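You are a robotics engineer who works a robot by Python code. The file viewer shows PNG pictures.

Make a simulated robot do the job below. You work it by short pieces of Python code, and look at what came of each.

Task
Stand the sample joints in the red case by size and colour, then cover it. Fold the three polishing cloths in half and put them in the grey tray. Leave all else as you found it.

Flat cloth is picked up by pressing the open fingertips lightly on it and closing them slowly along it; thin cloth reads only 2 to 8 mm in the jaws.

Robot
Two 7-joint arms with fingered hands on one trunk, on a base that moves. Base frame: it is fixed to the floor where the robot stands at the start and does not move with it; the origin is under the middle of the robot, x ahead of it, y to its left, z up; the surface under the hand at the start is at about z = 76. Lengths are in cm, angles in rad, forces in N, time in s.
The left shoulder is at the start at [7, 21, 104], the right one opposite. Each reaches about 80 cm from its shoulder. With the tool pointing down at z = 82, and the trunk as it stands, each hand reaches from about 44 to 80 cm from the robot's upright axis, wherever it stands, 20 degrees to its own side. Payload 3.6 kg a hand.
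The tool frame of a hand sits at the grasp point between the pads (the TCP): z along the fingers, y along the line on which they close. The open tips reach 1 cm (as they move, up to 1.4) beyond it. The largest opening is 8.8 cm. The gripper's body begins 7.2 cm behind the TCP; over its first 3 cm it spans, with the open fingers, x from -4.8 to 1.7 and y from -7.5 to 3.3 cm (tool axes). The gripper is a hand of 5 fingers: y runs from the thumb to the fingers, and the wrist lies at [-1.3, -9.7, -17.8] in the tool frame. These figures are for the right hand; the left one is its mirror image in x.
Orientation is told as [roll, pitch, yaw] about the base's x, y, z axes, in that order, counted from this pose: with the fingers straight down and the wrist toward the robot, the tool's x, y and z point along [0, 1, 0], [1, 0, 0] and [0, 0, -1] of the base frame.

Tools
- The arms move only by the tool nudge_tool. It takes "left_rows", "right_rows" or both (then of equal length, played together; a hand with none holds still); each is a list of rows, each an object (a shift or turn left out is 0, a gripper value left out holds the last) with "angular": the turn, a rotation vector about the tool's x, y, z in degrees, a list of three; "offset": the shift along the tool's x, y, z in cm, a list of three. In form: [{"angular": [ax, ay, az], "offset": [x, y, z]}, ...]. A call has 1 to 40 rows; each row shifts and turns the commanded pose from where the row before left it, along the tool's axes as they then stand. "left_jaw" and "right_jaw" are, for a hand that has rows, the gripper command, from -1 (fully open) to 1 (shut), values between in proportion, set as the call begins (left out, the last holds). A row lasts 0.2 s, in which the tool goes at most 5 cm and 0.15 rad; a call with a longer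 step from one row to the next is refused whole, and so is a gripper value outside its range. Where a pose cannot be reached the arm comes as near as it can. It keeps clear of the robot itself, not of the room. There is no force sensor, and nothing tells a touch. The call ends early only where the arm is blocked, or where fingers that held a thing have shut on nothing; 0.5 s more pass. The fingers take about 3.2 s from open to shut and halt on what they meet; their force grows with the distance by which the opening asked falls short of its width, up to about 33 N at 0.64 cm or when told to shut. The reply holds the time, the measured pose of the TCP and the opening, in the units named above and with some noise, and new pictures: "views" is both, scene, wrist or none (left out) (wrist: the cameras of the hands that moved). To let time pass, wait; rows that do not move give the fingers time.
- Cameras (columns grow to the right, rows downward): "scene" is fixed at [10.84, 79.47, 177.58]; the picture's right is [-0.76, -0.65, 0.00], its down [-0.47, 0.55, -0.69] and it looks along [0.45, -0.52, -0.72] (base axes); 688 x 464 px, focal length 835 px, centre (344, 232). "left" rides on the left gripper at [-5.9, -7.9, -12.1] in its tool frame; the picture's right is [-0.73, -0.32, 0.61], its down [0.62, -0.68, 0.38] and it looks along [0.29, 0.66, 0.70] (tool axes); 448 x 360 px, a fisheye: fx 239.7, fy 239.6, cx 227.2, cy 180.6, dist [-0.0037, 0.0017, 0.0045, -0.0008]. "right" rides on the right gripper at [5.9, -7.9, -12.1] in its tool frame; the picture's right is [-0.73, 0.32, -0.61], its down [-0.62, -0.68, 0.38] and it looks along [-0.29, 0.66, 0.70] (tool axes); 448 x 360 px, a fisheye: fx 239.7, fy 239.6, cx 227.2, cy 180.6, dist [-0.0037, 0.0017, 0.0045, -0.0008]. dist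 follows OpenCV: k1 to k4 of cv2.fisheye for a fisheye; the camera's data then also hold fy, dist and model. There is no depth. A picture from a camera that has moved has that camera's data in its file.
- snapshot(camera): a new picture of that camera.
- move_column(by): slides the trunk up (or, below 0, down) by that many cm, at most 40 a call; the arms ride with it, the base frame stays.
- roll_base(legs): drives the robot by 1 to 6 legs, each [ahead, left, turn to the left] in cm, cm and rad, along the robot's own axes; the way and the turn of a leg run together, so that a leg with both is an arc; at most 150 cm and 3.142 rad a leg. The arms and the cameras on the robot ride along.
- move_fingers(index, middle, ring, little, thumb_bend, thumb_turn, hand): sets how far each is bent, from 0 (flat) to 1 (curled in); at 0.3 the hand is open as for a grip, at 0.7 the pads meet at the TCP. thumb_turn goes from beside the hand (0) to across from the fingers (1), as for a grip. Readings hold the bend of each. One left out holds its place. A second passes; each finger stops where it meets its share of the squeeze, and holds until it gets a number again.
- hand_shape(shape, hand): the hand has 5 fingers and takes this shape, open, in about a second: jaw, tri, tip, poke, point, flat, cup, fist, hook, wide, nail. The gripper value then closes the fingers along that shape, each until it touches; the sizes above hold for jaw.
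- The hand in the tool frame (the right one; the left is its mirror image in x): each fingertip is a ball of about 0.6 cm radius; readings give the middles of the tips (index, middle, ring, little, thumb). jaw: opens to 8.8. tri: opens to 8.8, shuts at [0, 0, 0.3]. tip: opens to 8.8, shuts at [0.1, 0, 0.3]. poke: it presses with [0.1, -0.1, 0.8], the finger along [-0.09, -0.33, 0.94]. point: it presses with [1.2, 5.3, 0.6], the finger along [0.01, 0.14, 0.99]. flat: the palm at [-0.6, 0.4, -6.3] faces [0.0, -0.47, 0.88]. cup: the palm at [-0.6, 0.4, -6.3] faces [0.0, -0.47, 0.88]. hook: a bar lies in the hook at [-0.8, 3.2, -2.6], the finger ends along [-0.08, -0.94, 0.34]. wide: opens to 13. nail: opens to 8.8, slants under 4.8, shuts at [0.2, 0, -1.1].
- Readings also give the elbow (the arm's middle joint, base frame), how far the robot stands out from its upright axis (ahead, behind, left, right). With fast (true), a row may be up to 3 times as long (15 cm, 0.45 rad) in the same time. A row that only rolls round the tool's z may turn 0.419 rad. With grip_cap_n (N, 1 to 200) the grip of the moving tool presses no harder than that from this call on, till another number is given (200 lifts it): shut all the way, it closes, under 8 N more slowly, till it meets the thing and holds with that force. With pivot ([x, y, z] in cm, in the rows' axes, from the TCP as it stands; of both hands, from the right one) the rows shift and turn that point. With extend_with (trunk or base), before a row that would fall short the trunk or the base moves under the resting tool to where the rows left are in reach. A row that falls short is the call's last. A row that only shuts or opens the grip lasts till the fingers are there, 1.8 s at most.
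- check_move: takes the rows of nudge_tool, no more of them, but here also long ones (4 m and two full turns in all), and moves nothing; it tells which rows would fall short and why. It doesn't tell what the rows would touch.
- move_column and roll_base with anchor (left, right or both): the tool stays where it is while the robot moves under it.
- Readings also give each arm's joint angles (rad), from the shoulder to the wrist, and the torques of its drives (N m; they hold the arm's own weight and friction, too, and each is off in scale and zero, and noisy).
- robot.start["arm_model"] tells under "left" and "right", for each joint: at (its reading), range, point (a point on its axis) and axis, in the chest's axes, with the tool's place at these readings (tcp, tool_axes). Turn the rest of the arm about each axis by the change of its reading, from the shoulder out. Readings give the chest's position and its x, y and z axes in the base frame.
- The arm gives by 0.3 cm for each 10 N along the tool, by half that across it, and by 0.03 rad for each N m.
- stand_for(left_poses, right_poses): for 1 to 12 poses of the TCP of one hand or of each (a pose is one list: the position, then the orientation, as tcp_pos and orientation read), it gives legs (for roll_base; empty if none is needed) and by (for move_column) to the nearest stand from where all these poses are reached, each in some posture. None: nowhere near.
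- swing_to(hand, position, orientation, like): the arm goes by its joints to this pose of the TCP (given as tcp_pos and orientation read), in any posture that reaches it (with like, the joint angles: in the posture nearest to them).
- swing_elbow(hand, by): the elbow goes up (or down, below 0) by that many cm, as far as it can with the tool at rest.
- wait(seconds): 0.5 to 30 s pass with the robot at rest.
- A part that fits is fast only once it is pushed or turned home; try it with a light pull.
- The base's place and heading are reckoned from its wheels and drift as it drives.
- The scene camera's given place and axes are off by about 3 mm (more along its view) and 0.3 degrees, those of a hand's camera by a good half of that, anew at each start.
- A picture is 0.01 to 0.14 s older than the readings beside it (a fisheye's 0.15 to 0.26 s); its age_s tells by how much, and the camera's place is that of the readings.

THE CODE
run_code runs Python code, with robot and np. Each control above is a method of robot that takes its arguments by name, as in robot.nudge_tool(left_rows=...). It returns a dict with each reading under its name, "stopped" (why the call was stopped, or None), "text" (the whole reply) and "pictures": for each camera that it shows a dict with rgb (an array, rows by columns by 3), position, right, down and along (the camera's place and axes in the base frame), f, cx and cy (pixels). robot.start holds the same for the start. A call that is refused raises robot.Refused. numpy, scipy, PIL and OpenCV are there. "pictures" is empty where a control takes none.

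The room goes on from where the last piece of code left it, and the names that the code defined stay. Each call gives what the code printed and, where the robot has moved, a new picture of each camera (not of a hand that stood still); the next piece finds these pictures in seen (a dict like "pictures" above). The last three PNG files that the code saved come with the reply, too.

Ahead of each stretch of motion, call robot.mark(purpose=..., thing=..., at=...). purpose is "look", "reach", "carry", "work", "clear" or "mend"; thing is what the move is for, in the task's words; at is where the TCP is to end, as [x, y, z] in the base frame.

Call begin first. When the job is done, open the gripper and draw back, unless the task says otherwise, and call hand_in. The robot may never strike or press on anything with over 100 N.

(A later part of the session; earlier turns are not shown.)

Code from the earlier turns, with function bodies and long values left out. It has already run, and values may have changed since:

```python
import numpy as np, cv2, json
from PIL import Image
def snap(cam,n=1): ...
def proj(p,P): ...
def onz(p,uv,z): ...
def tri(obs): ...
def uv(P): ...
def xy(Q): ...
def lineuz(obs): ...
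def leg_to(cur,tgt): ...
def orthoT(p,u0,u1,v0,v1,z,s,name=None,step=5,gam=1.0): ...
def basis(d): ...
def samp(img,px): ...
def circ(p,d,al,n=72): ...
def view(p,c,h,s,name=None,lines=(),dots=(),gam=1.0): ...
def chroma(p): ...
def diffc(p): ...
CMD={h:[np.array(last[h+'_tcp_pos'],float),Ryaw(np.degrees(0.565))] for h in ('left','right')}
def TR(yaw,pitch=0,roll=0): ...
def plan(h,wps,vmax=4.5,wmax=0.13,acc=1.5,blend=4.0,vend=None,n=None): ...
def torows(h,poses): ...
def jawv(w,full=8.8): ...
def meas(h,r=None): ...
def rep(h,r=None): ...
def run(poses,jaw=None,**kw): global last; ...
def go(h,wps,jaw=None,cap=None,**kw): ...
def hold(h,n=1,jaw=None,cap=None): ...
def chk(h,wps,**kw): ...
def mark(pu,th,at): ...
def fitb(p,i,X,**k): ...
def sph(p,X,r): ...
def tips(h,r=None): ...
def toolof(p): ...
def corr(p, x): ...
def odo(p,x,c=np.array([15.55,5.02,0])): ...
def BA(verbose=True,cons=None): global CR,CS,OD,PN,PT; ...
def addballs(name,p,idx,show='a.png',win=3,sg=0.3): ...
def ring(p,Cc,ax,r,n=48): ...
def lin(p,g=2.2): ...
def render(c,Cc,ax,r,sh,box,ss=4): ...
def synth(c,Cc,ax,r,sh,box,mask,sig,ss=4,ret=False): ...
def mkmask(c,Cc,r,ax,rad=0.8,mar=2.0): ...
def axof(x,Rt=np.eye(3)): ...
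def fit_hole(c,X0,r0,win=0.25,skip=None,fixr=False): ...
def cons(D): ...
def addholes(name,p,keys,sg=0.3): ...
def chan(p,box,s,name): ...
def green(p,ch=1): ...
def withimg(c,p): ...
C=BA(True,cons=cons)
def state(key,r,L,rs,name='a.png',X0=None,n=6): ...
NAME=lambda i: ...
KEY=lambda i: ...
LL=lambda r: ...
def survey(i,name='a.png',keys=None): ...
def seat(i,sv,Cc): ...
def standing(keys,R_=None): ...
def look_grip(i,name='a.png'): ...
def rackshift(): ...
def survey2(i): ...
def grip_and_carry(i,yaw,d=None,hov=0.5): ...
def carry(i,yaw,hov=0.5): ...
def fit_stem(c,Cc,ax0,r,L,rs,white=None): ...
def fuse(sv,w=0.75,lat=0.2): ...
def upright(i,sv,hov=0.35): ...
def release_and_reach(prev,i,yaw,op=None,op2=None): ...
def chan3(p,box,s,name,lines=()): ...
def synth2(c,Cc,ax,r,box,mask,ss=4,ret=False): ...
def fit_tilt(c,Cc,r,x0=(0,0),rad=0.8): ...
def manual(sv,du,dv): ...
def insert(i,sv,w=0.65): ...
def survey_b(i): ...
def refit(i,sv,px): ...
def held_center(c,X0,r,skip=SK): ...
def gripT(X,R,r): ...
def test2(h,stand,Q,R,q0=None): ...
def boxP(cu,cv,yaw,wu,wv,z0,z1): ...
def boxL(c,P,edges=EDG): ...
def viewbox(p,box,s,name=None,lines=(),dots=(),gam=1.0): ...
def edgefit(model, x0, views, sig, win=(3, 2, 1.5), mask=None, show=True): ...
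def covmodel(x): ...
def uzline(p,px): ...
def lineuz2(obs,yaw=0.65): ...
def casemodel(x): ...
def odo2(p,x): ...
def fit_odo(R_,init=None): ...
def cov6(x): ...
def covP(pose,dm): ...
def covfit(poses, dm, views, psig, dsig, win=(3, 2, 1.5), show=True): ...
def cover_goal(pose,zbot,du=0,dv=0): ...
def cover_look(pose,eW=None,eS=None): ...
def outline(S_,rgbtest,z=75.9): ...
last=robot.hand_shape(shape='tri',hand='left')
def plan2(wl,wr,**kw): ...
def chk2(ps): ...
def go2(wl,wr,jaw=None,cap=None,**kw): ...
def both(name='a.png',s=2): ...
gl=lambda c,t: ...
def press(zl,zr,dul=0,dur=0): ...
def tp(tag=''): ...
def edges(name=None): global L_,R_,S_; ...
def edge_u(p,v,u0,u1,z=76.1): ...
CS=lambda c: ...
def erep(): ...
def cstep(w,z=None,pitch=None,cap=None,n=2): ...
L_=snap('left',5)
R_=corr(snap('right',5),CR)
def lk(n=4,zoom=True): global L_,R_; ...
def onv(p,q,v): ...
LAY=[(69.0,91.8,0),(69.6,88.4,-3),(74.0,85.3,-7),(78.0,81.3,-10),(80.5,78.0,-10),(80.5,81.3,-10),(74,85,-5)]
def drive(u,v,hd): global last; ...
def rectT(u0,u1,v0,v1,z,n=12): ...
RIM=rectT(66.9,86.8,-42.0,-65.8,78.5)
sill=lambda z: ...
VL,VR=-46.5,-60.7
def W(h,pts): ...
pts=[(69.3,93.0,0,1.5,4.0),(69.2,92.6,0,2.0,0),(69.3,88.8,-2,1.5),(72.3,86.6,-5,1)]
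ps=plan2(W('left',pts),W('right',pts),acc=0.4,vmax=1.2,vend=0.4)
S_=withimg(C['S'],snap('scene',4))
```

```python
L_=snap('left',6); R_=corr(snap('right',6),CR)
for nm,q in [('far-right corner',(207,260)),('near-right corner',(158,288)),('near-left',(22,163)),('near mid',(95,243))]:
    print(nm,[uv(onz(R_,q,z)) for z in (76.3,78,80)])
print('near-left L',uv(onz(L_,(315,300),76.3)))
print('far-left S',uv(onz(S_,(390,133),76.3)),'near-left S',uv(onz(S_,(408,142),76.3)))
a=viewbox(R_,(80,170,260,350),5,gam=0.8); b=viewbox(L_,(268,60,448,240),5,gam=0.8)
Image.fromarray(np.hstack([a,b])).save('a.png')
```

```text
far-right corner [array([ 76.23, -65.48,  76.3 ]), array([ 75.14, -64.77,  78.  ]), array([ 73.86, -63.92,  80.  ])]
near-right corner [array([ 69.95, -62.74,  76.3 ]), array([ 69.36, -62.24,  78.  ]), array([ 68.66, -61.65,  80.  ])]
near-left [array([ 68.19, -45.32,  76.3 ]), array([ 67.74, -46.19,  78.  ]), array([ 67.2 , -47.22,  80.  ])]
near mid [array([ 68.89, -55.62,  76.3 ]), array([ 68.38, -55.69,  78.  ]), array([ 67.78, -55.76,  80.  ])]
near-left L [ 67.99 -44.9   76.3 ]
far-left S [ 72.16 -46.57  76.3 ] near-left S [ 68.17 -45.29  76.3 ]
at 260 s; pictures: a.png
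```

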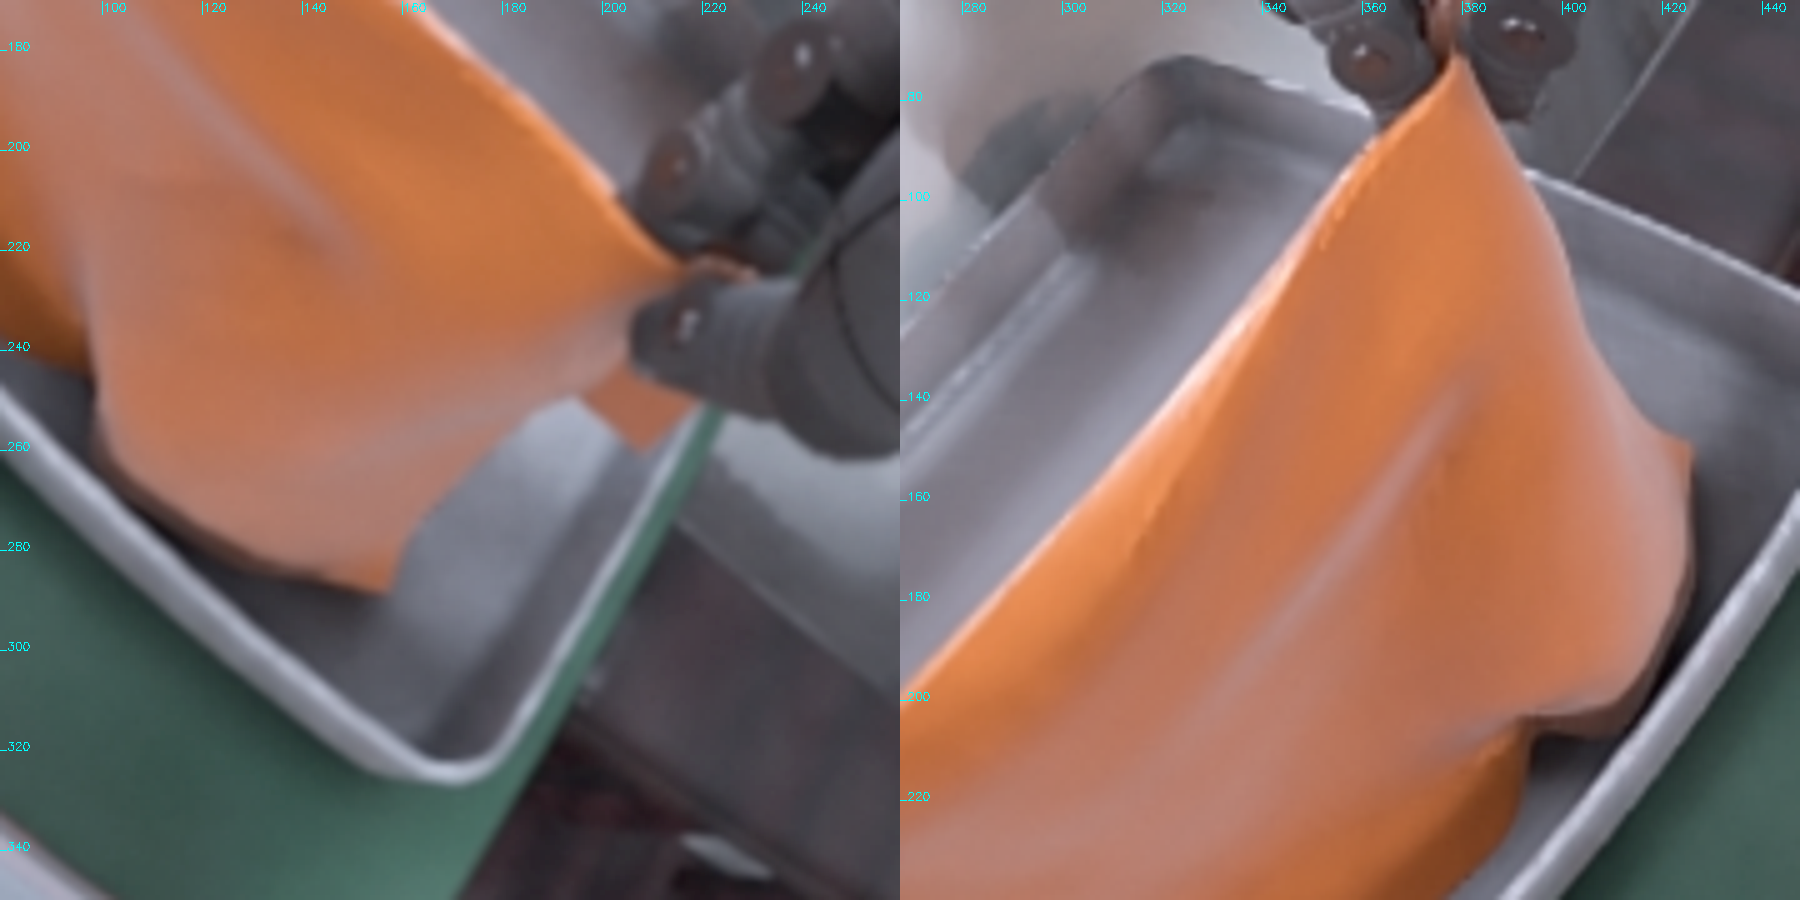

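```python
mark('mend','orange polishing cloth',xy([72.5,VR,85.0]))
pl=[(69.0,92.8,0,2.0),(65.3,92.8,0,1.8),(65.3,88.6,0,1.5),(69.0,87.3,-3,2.0),(73.0,85.0,-6,1)]
pr=[(69.0,92.0,0,2.0),(65.0,92.0,0,1.8),(65.0,87.1,0,1.5),(69.0,86.2,-3,2.0),(73.0,84.3,-6,1)]
ps=plan2(W('left',pl),W('right',pr),acc=0.4,vmax=1.3,vend=0.4); print(len(ps['left'])); chk2(ps)
run(ps); tp('touch2'); lk(n=2,zoom=False)
S_=withimg(C['S'],snap('scene',2)); viewbox(S_,(280,0,560,200),5,'s.png')
```

```text
21
every row is in reach
left fingertips at the last pose, as now bent (base frame): [[84.7, -19.3, 84.8], [84.6, -17.8, 84.7], [83.2, -16.7, 90.5], [82.9, -15.7, 91.0], [83.5, -18.7, 84.6]]
right fingertips at the last pose, as now bent (base frame): [[88.9, -31.1, 84.0], [90.7, -32.1, 84.3], [89.4, -34.3, 89.8], [89.9, -35.2, 90.2], [88.7, -32.5, 84.1]]
left t 265.6 stop None uv [ 72.96 -46.39  85.08] err [-0.04  0.11  0.08] rot err [ 0.   -0.02  0.08] w 0.0 chest z 104.13
   tips [[-0.69, 0.05, 0.35], [0.81, 0.29, 0.41], [2.1, -0.3, -5.54], [3.06, -0.41, -6.05], [0.12, -1.0, 0.44]] q [1.897, 0.18, -2.044, 1.635, -2.091, 0.979, -1.581] tau [13.97, 1.3, 5.0, -2.29, -0.49, 0.02, 0.04]
right t 265.6 stop None uv [ 72.88 -60.57  84.3 ] err [-0.12  0.13  0.  ] rot err [0.16 0.07 0.1 ] w 0.03 chest z 104.13
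   tips [[0.86, 0.14, 0.28], [-0.78, 1.25, 0.13], [-2.12, -0.38, -5.51], [-3.09, -0.5, -6.0], [-0.18, -0.69, 0.21]] q [1.635, 0.951, -1.747, 1.923, -2.217, 0.965, -2.1] tau [8.72, -0.92, 6.92, -0.81, -0.51, -0.44, -0.03]
left w 0.0 bend [0.71, 0.71, 1.0, 1.0, 0.7, 1.0] | idx [ 72.93 -47.09  84.74] mid [ 73.43 -45.65  84.7 ] th [ 72.05 -46.11  84.54] | tool z [0.35 0.41 0.44] y [ 0.05  0.29 -1.  ]
right w 0.03 bend [0.7, 0.66, 1.0, 1.0, 0.69, 1.0] | idx [ 72.89 -59.69  84.04] mid [ 74.25 -61.12  84.3 ] th [ 72.26 -60.86  84.02] | tool z [0.28 0.13 0.21] y [ 0.14  1.25 -0.69]
at 267 s; pictures: scene, right, left, a.png, s.png
```

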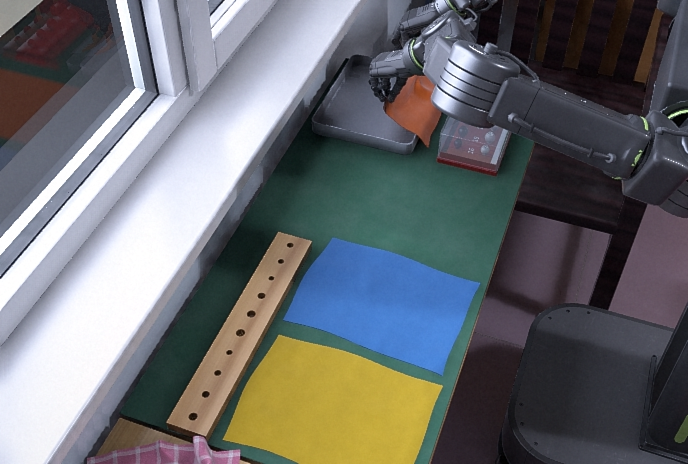

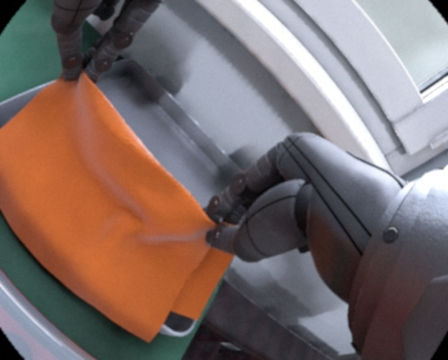

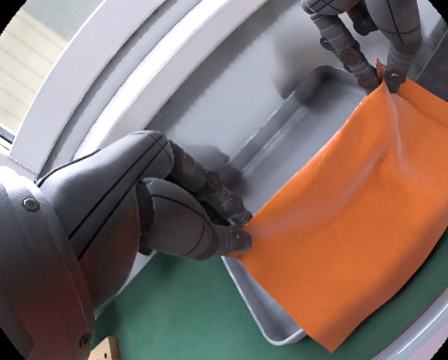

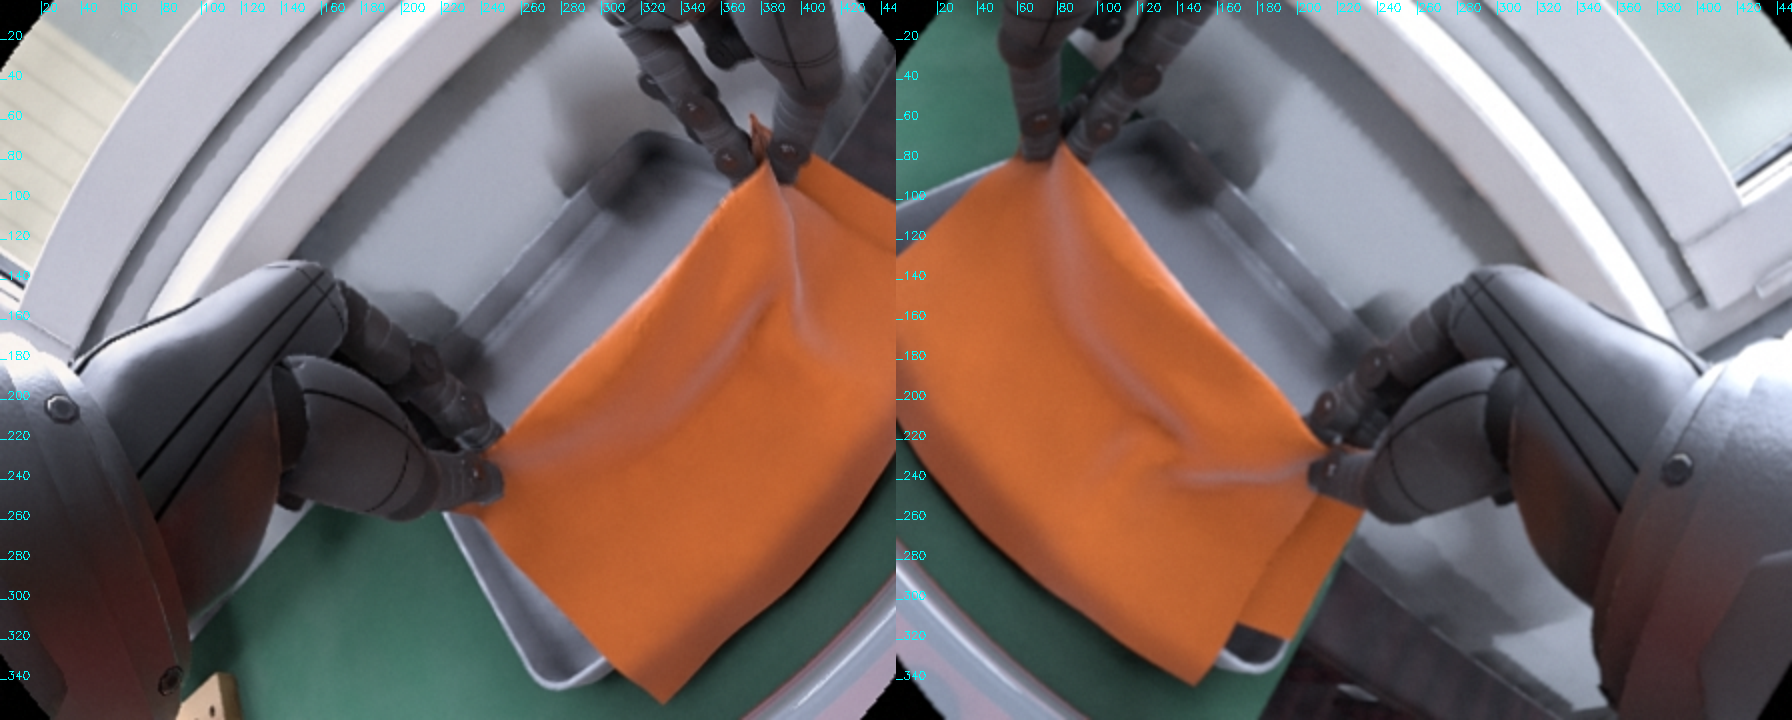

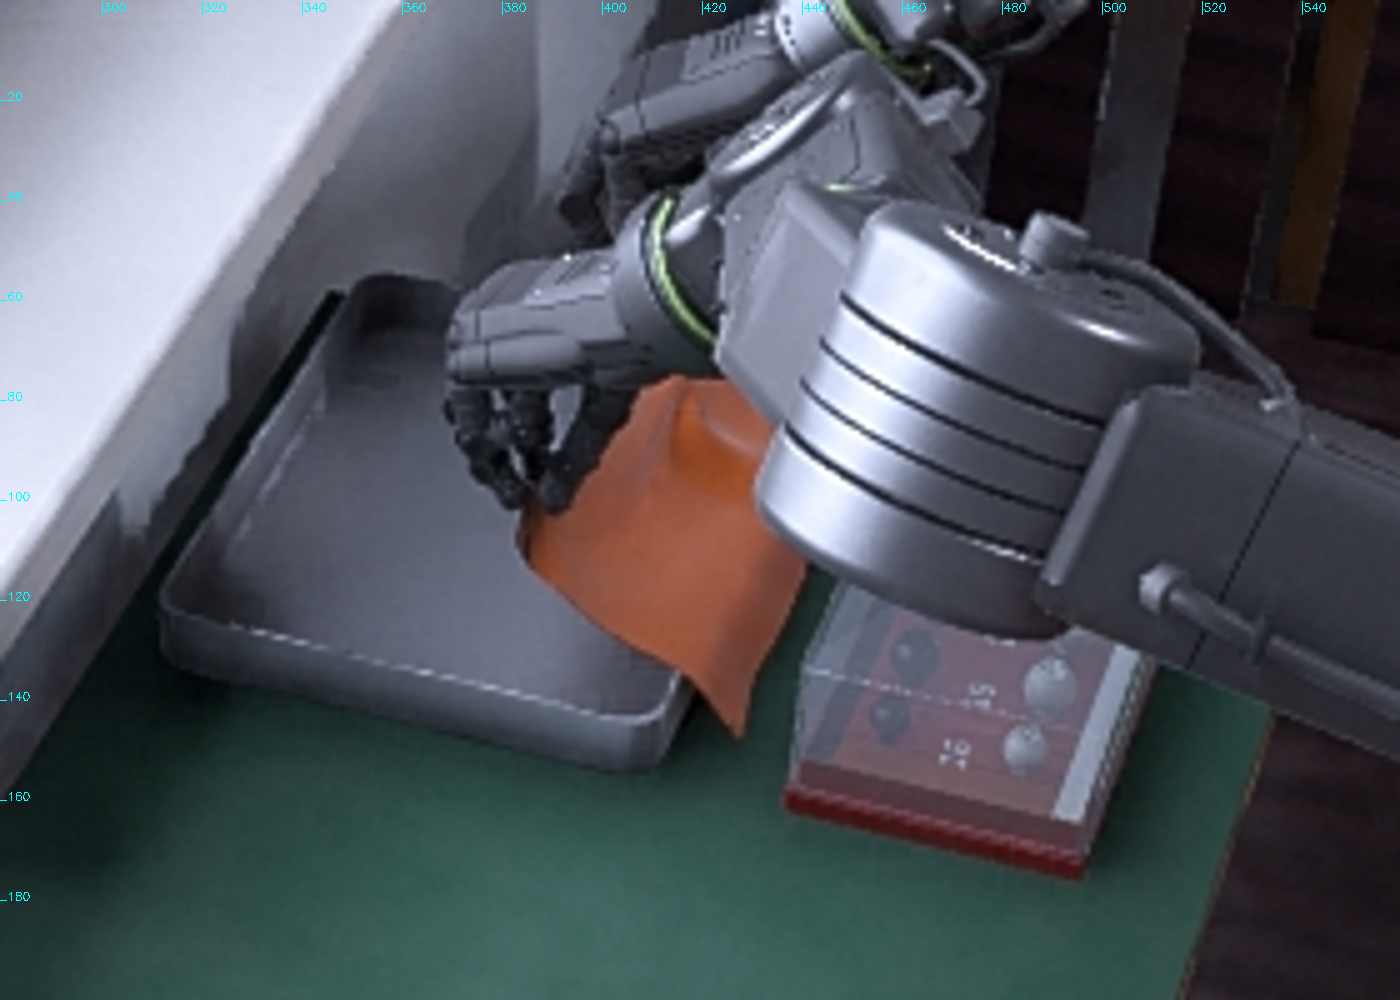

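```python
L_=snap('left',4); R_=corr(snap('right',4),CR)
for nm,q in [('far-right corner',(195,321)),('far-right edge',(232,258)),('near-right corner',(149,344)),('near-right edge',(185,285))]:
    print(nm,[uv(onz(R_,q,z)) for z in (76.3,77.5,78.8,81)])
X,r=tri([(L_,(331,353)),(S_,(427.5,148.5))]); print('near-left',uv(X),r)
for nm,q in [('far-right edge L',(447,103)),('far-right edge L',(406,77))]:
    print(nm,[uv(onz(L_,q,z)) for z in (76.3,77.5,78.8,81)])
orthoT(R_,58,90,-70,-40,78.6,22,'a1.png',step=2); orthoT(L_,58,90,-70,-40,78.6,22,'b.png',step=2)
Image.fromarray(np.hstack([np.array(Image.open('b.png')),np.array(Image.open('a1.png'))])).save('c.png')
```

```text
far-right corner [array([ 69.62, -66.56,  76.3 ]), array([ 69.2 , -65.93,  77.5 ]), array([ 68.74, -65.24,  78.8 ]), array([ 67.97, -64.08,  81.  ])]
far-right edge [array([ 77.96, -66.89,  76.3 ]), array([ 77.02, -66.24,  77.5 ]), array([ 76.  , -65.53,  78.8 ]), array([ 74.27, -64.33,  81.  ])]
near-right corner [array([ 65.44, -64.03,  76.3 ]), array([ 65.29, -63.56,  77.5 ]), array([ 65.11, -63.05,  78.8 ]), array([ 64.82, -62.18,  81.  ])]
near-right edge [array([ 71.86, -63.9 ,  76.3 ]), array([ 71.3 , -63.43,  77.5 ]), array([ 70.69, -62.93,  78.8 ]), array([ 69.66, -62.07,  81.  ])]
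near-left [ 63.92 -44.13  76.91] [array([-1.1, -1.1]), array([0.7, 0.1])]
far-right edge L [array([ 70.92, -67.94,  76.3 ]), array([ 70.45, -66.89,  77.5 ]), array([ 69.94, -65.76,  78.8 ]), array([ 69.08, -63.83,  81.  ])]
far-right edge L [array([ 76.91, -69.28,  76.3 ]), array([ 76.09, -68.15,  77.5 ]), array([ 75.19, -66.93,  78.8 ]), array([ 73.67, -64.86,  81.  ])]
at 268 s; pictures: a1.png, b.png, c.png
```

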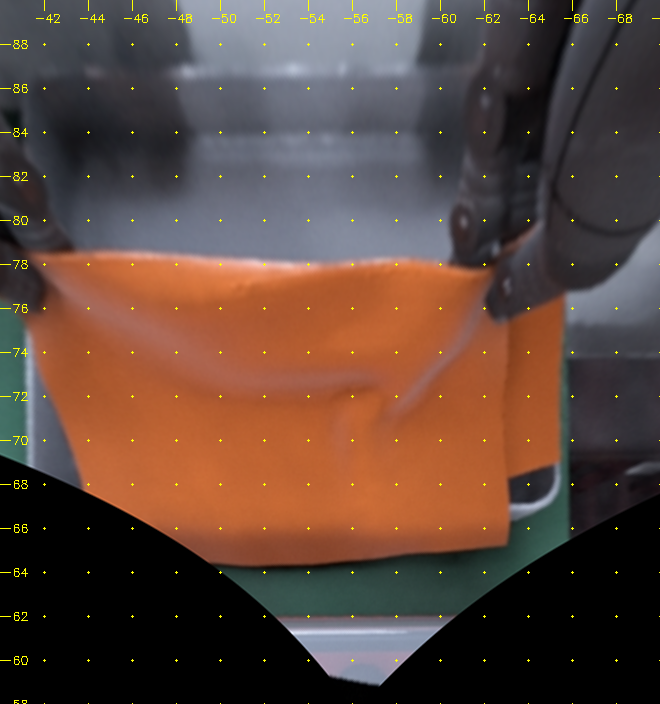

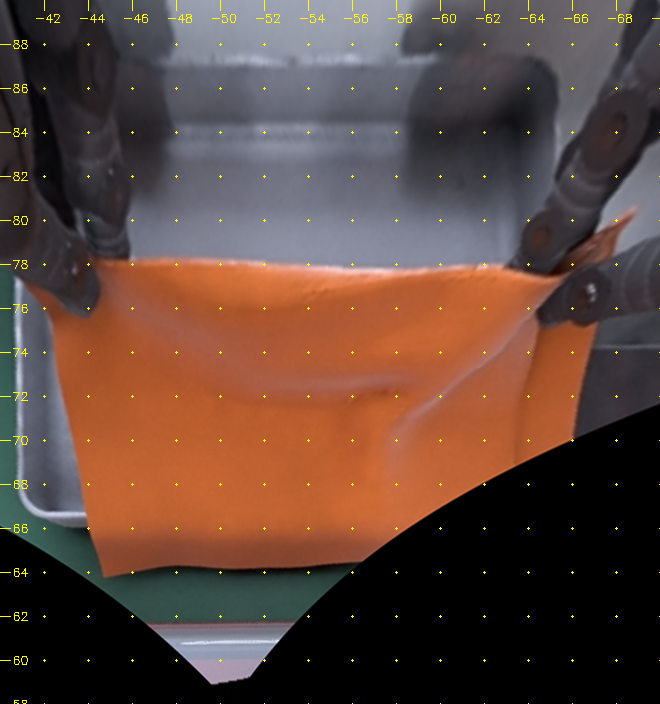

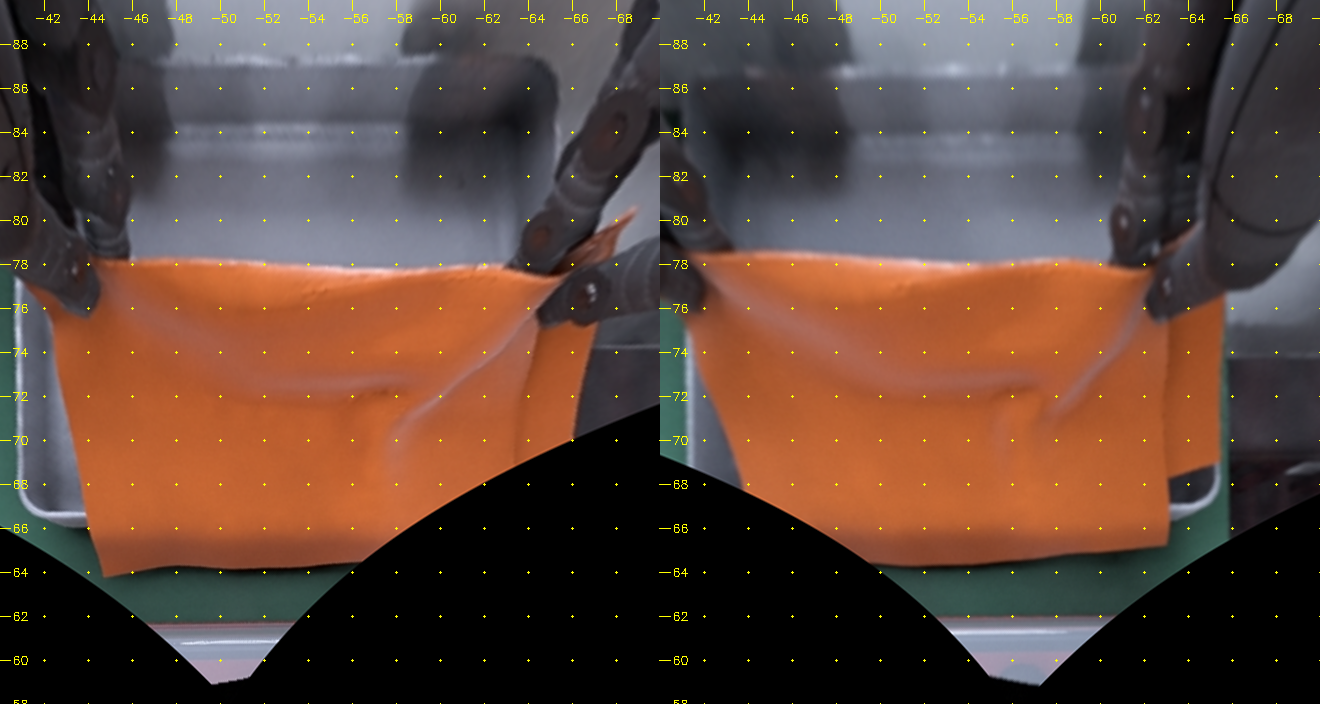

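```python
mark('carry','orange polishing cloth',xy([81.2,VR+0.9,78.0]))
pl=[(77.5,81.5,-10,2.0,0.8),(81.3,78.0,-12,1,0.8)]
pr=[(77.3,81.2,-10,2.0,0.9),(81.0,78.0,-12,1,0.9)]
ps=plan2(W('left',pl),W('right',pr),acc=0.4,vmax=1.3,vend=0.3); print(len(ps['left'])); chk2(ps)
run(ps); tp('laid'); lk(n=3,zoom=False)
S_=withimg(C['S'],snap('scene',3)); viewbox(S_,(280,0,560,200),5,'s.png')
def two(z=76.6,box=(60,90,-70,-40)):
    orthoT(R_,*box,z,22,'a1.png',step=2); orthoT(L_,*box,z,22,'b1.png',step=2)
    im=np.hstack([np.array(Image.open('b1.png')),np.array(Image.open('a1.png'))])
    import os; os.remove('a1.png'); os.remove('b1.png'); Image.fromarray(im).save('c.png')
two()
```

```text
12
every row is in reach
left fingertips at the last pose, as now bent (base frame): [[92.2, -15.7, 77.8], [92.2, -14.2, 77.7], [90.2, -13.2, 83.4], [89.8, -12.2, 83.9], [91.1, -15.1, 77.5]]
right fingertips at the last pose, as now bent (base frame): [[96.2, -27.5, 77.8], [97.9, -28.5, 78.1], [96.2, -31.0, 83.3], [96.6, -31.9, 83.7], [96.0, -28.9, 77.7]]
left t 270.8 stop None uv [ 81.28 -45.57  78.09] err [-0.02  0.13  0.09] rot err [-0.21 -0.13  0.04] w 0.0 chest z 103.87
   tips [[-0.69, 0.05, 0.35], [0.81, 0.29, 0.41], [2.1, -0.3, -5.54], [3.06, -0.41, -6.05], [0.12, -1.0, 0.44]] q [1.662, 0.112, -2.072, 1.276, -2.309, 0.794, -1.63] tau [15.26, 0.47, 4.28, -2.19, -0.48, -0.01, 0.09]
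right t 270.8 stop None uv [ 80.94 -59.63  77.99] err [-0.06  0.17 -0.01] rot err [ 0.04 -0.08 -0.21] w 0.03 chest z 103.87
   tips [[0.86, 0.14, 0.28], [-0.78, 1.25, 0.13], [-2.12, -0.38, -5.51], [-3.09, -0.5, -6.0], [-0.18, -0.69, 0.21]] q [1.468, 0.764, -1.747, 1.571, -2.409, 0.737, -2.061] tau [10.81, -0.22, 7.05, -0.94, -0.42, -0.29, -0.07]
left w 0.0 bend [0.71, 0.71, 1.0, 1.0, 0.7, 1.0] | idx [ 81.28 -46.27  77.76] mid [ 81.78 -44.83  77.75] th [ 80.43 -45.3   77.45] | tool z [0.35 0.41 0.44] y [ 0.05  0.29 -1.  ]
right w 0.03 bend [0.7, 0.66, 1.0, 1.0, 0.69, 1.0] | idx [ 80.98 -58.75  77.75] mid [ 82.3  -60.18  78.12] th [ 80.35 -59.91  77.64] | tool z [0.28 0.13 0.21] y [ 0.14  1.25 -0.69]
at 271 s; pictures: scene, right, left, a.png, s.png, c.png
```

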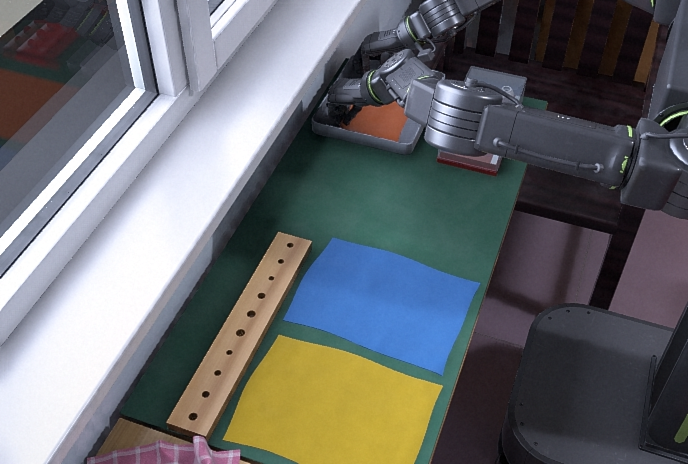

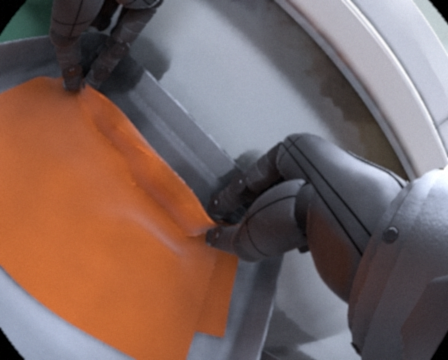

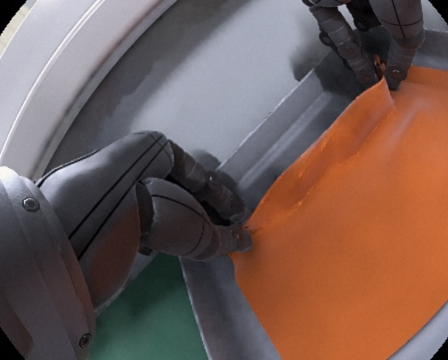

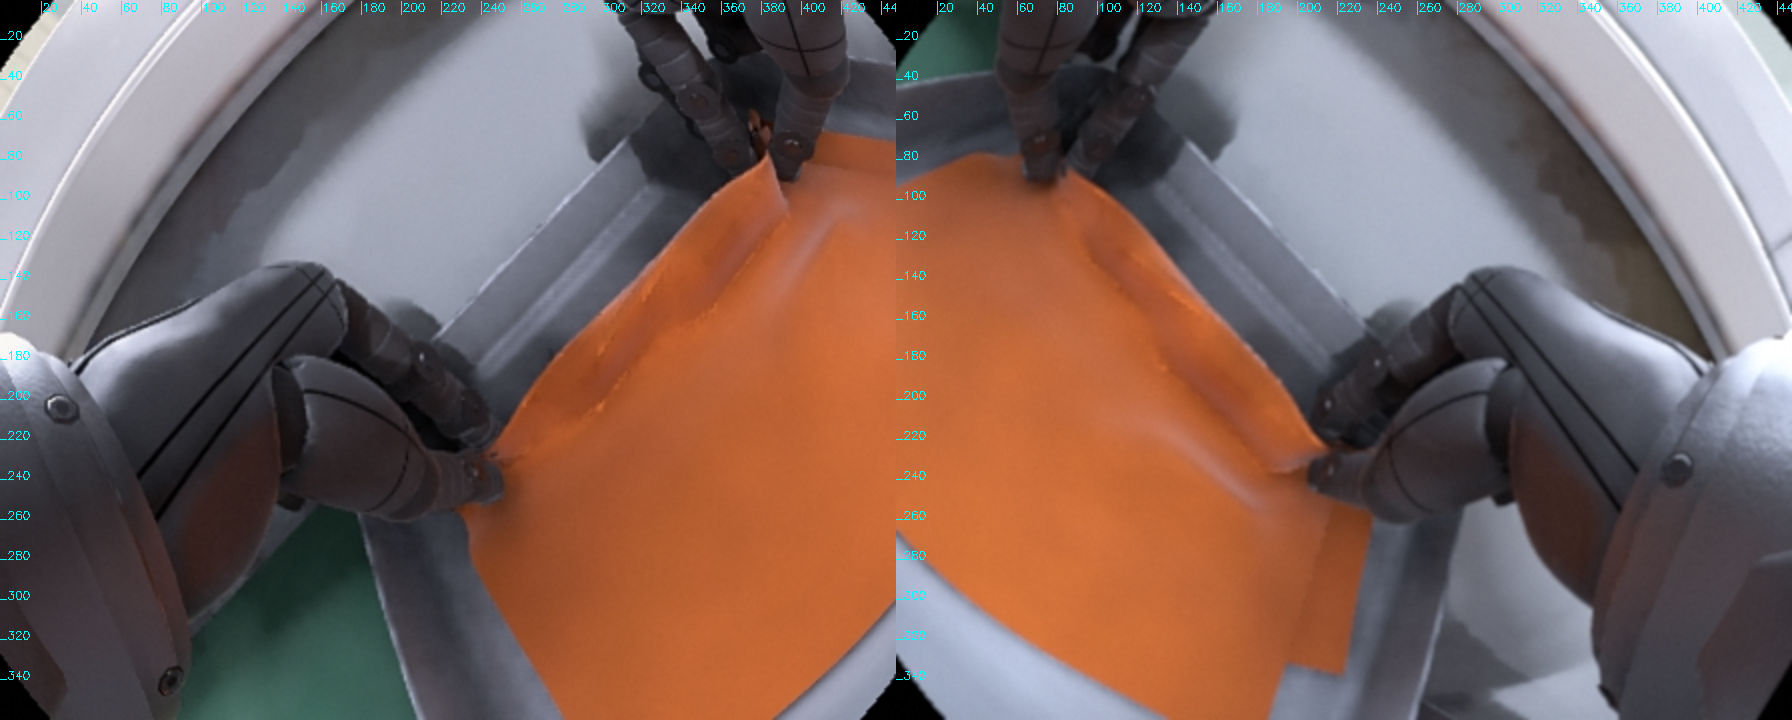

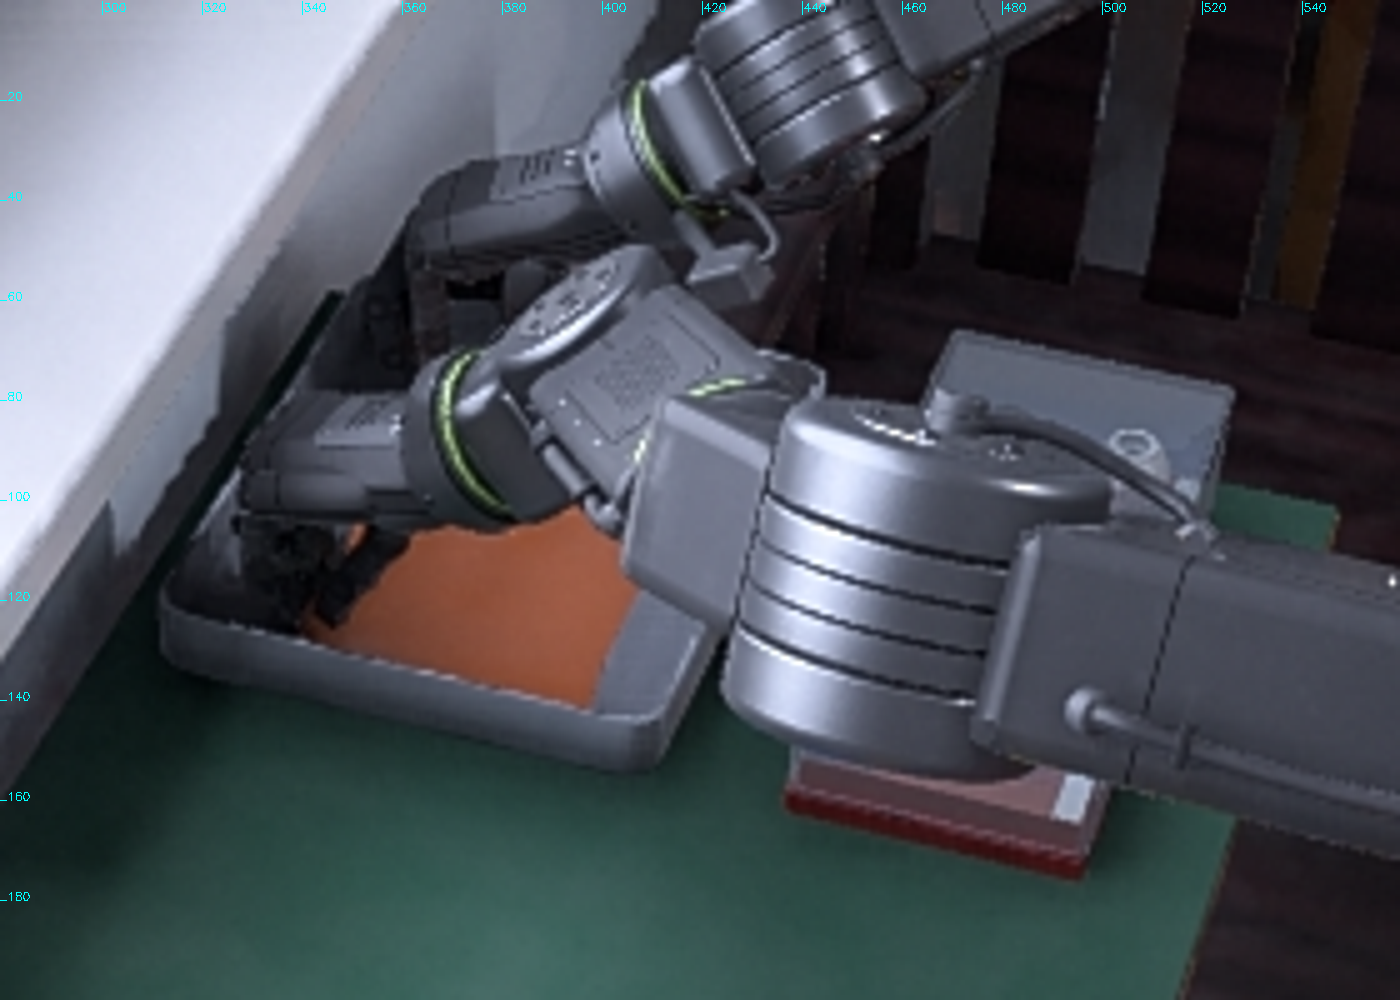

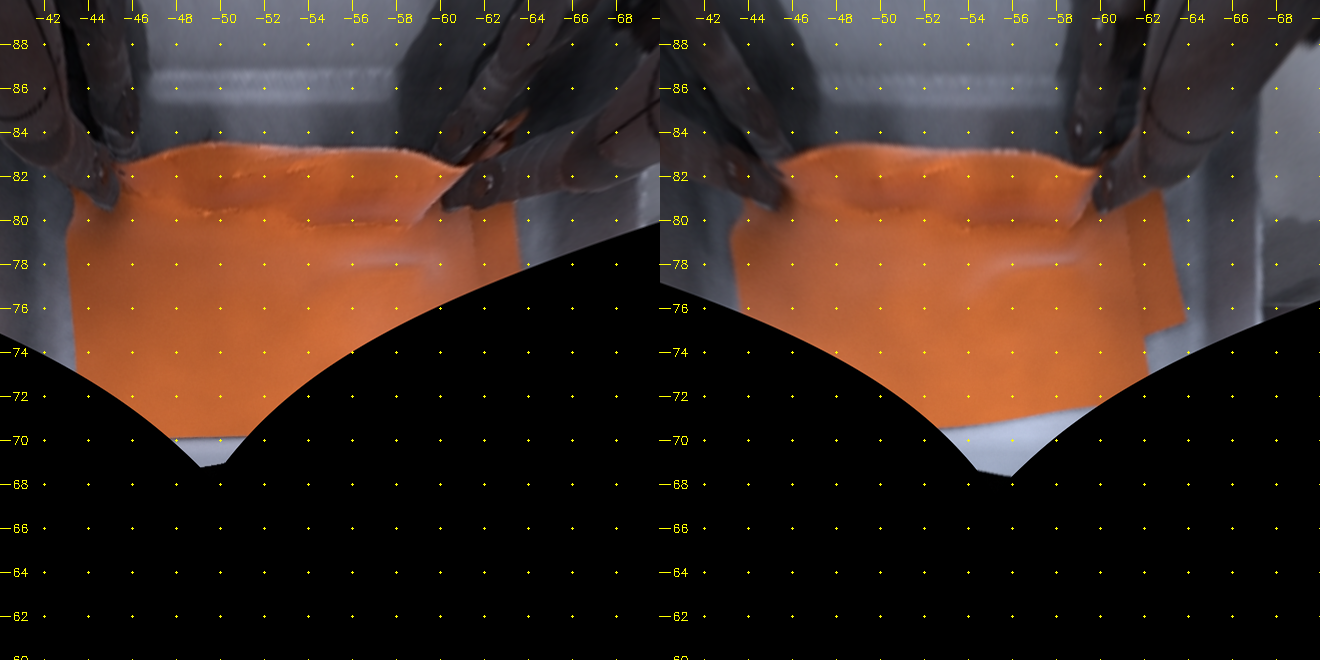

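```python
L_=snap('left',10); R_=corr(snap('right',10),CR)
a=viewbox(L_,(320,20,448,148),7,gam=0.55); b=viewbox(R_,(20,20,148,148),7,gam=0.55)
Image.fromarray(np.hstack([a,b])).save('a.png')
a=viewbox(R_,(150,180,310,340),6,gam=0.55); b=viewbox(L_,(160,170,320,330),6,gam=0.55)
Image.fromarray(np.hstack([a,b])).save('b.png')
S_=withimg(C['S'],snap('scene',10)); viewbox(S_,(310,80,430,160),10,'s.png',gam=0.55)
```

```text
at 271 s; pictures: a.png, b.png, s.png
```

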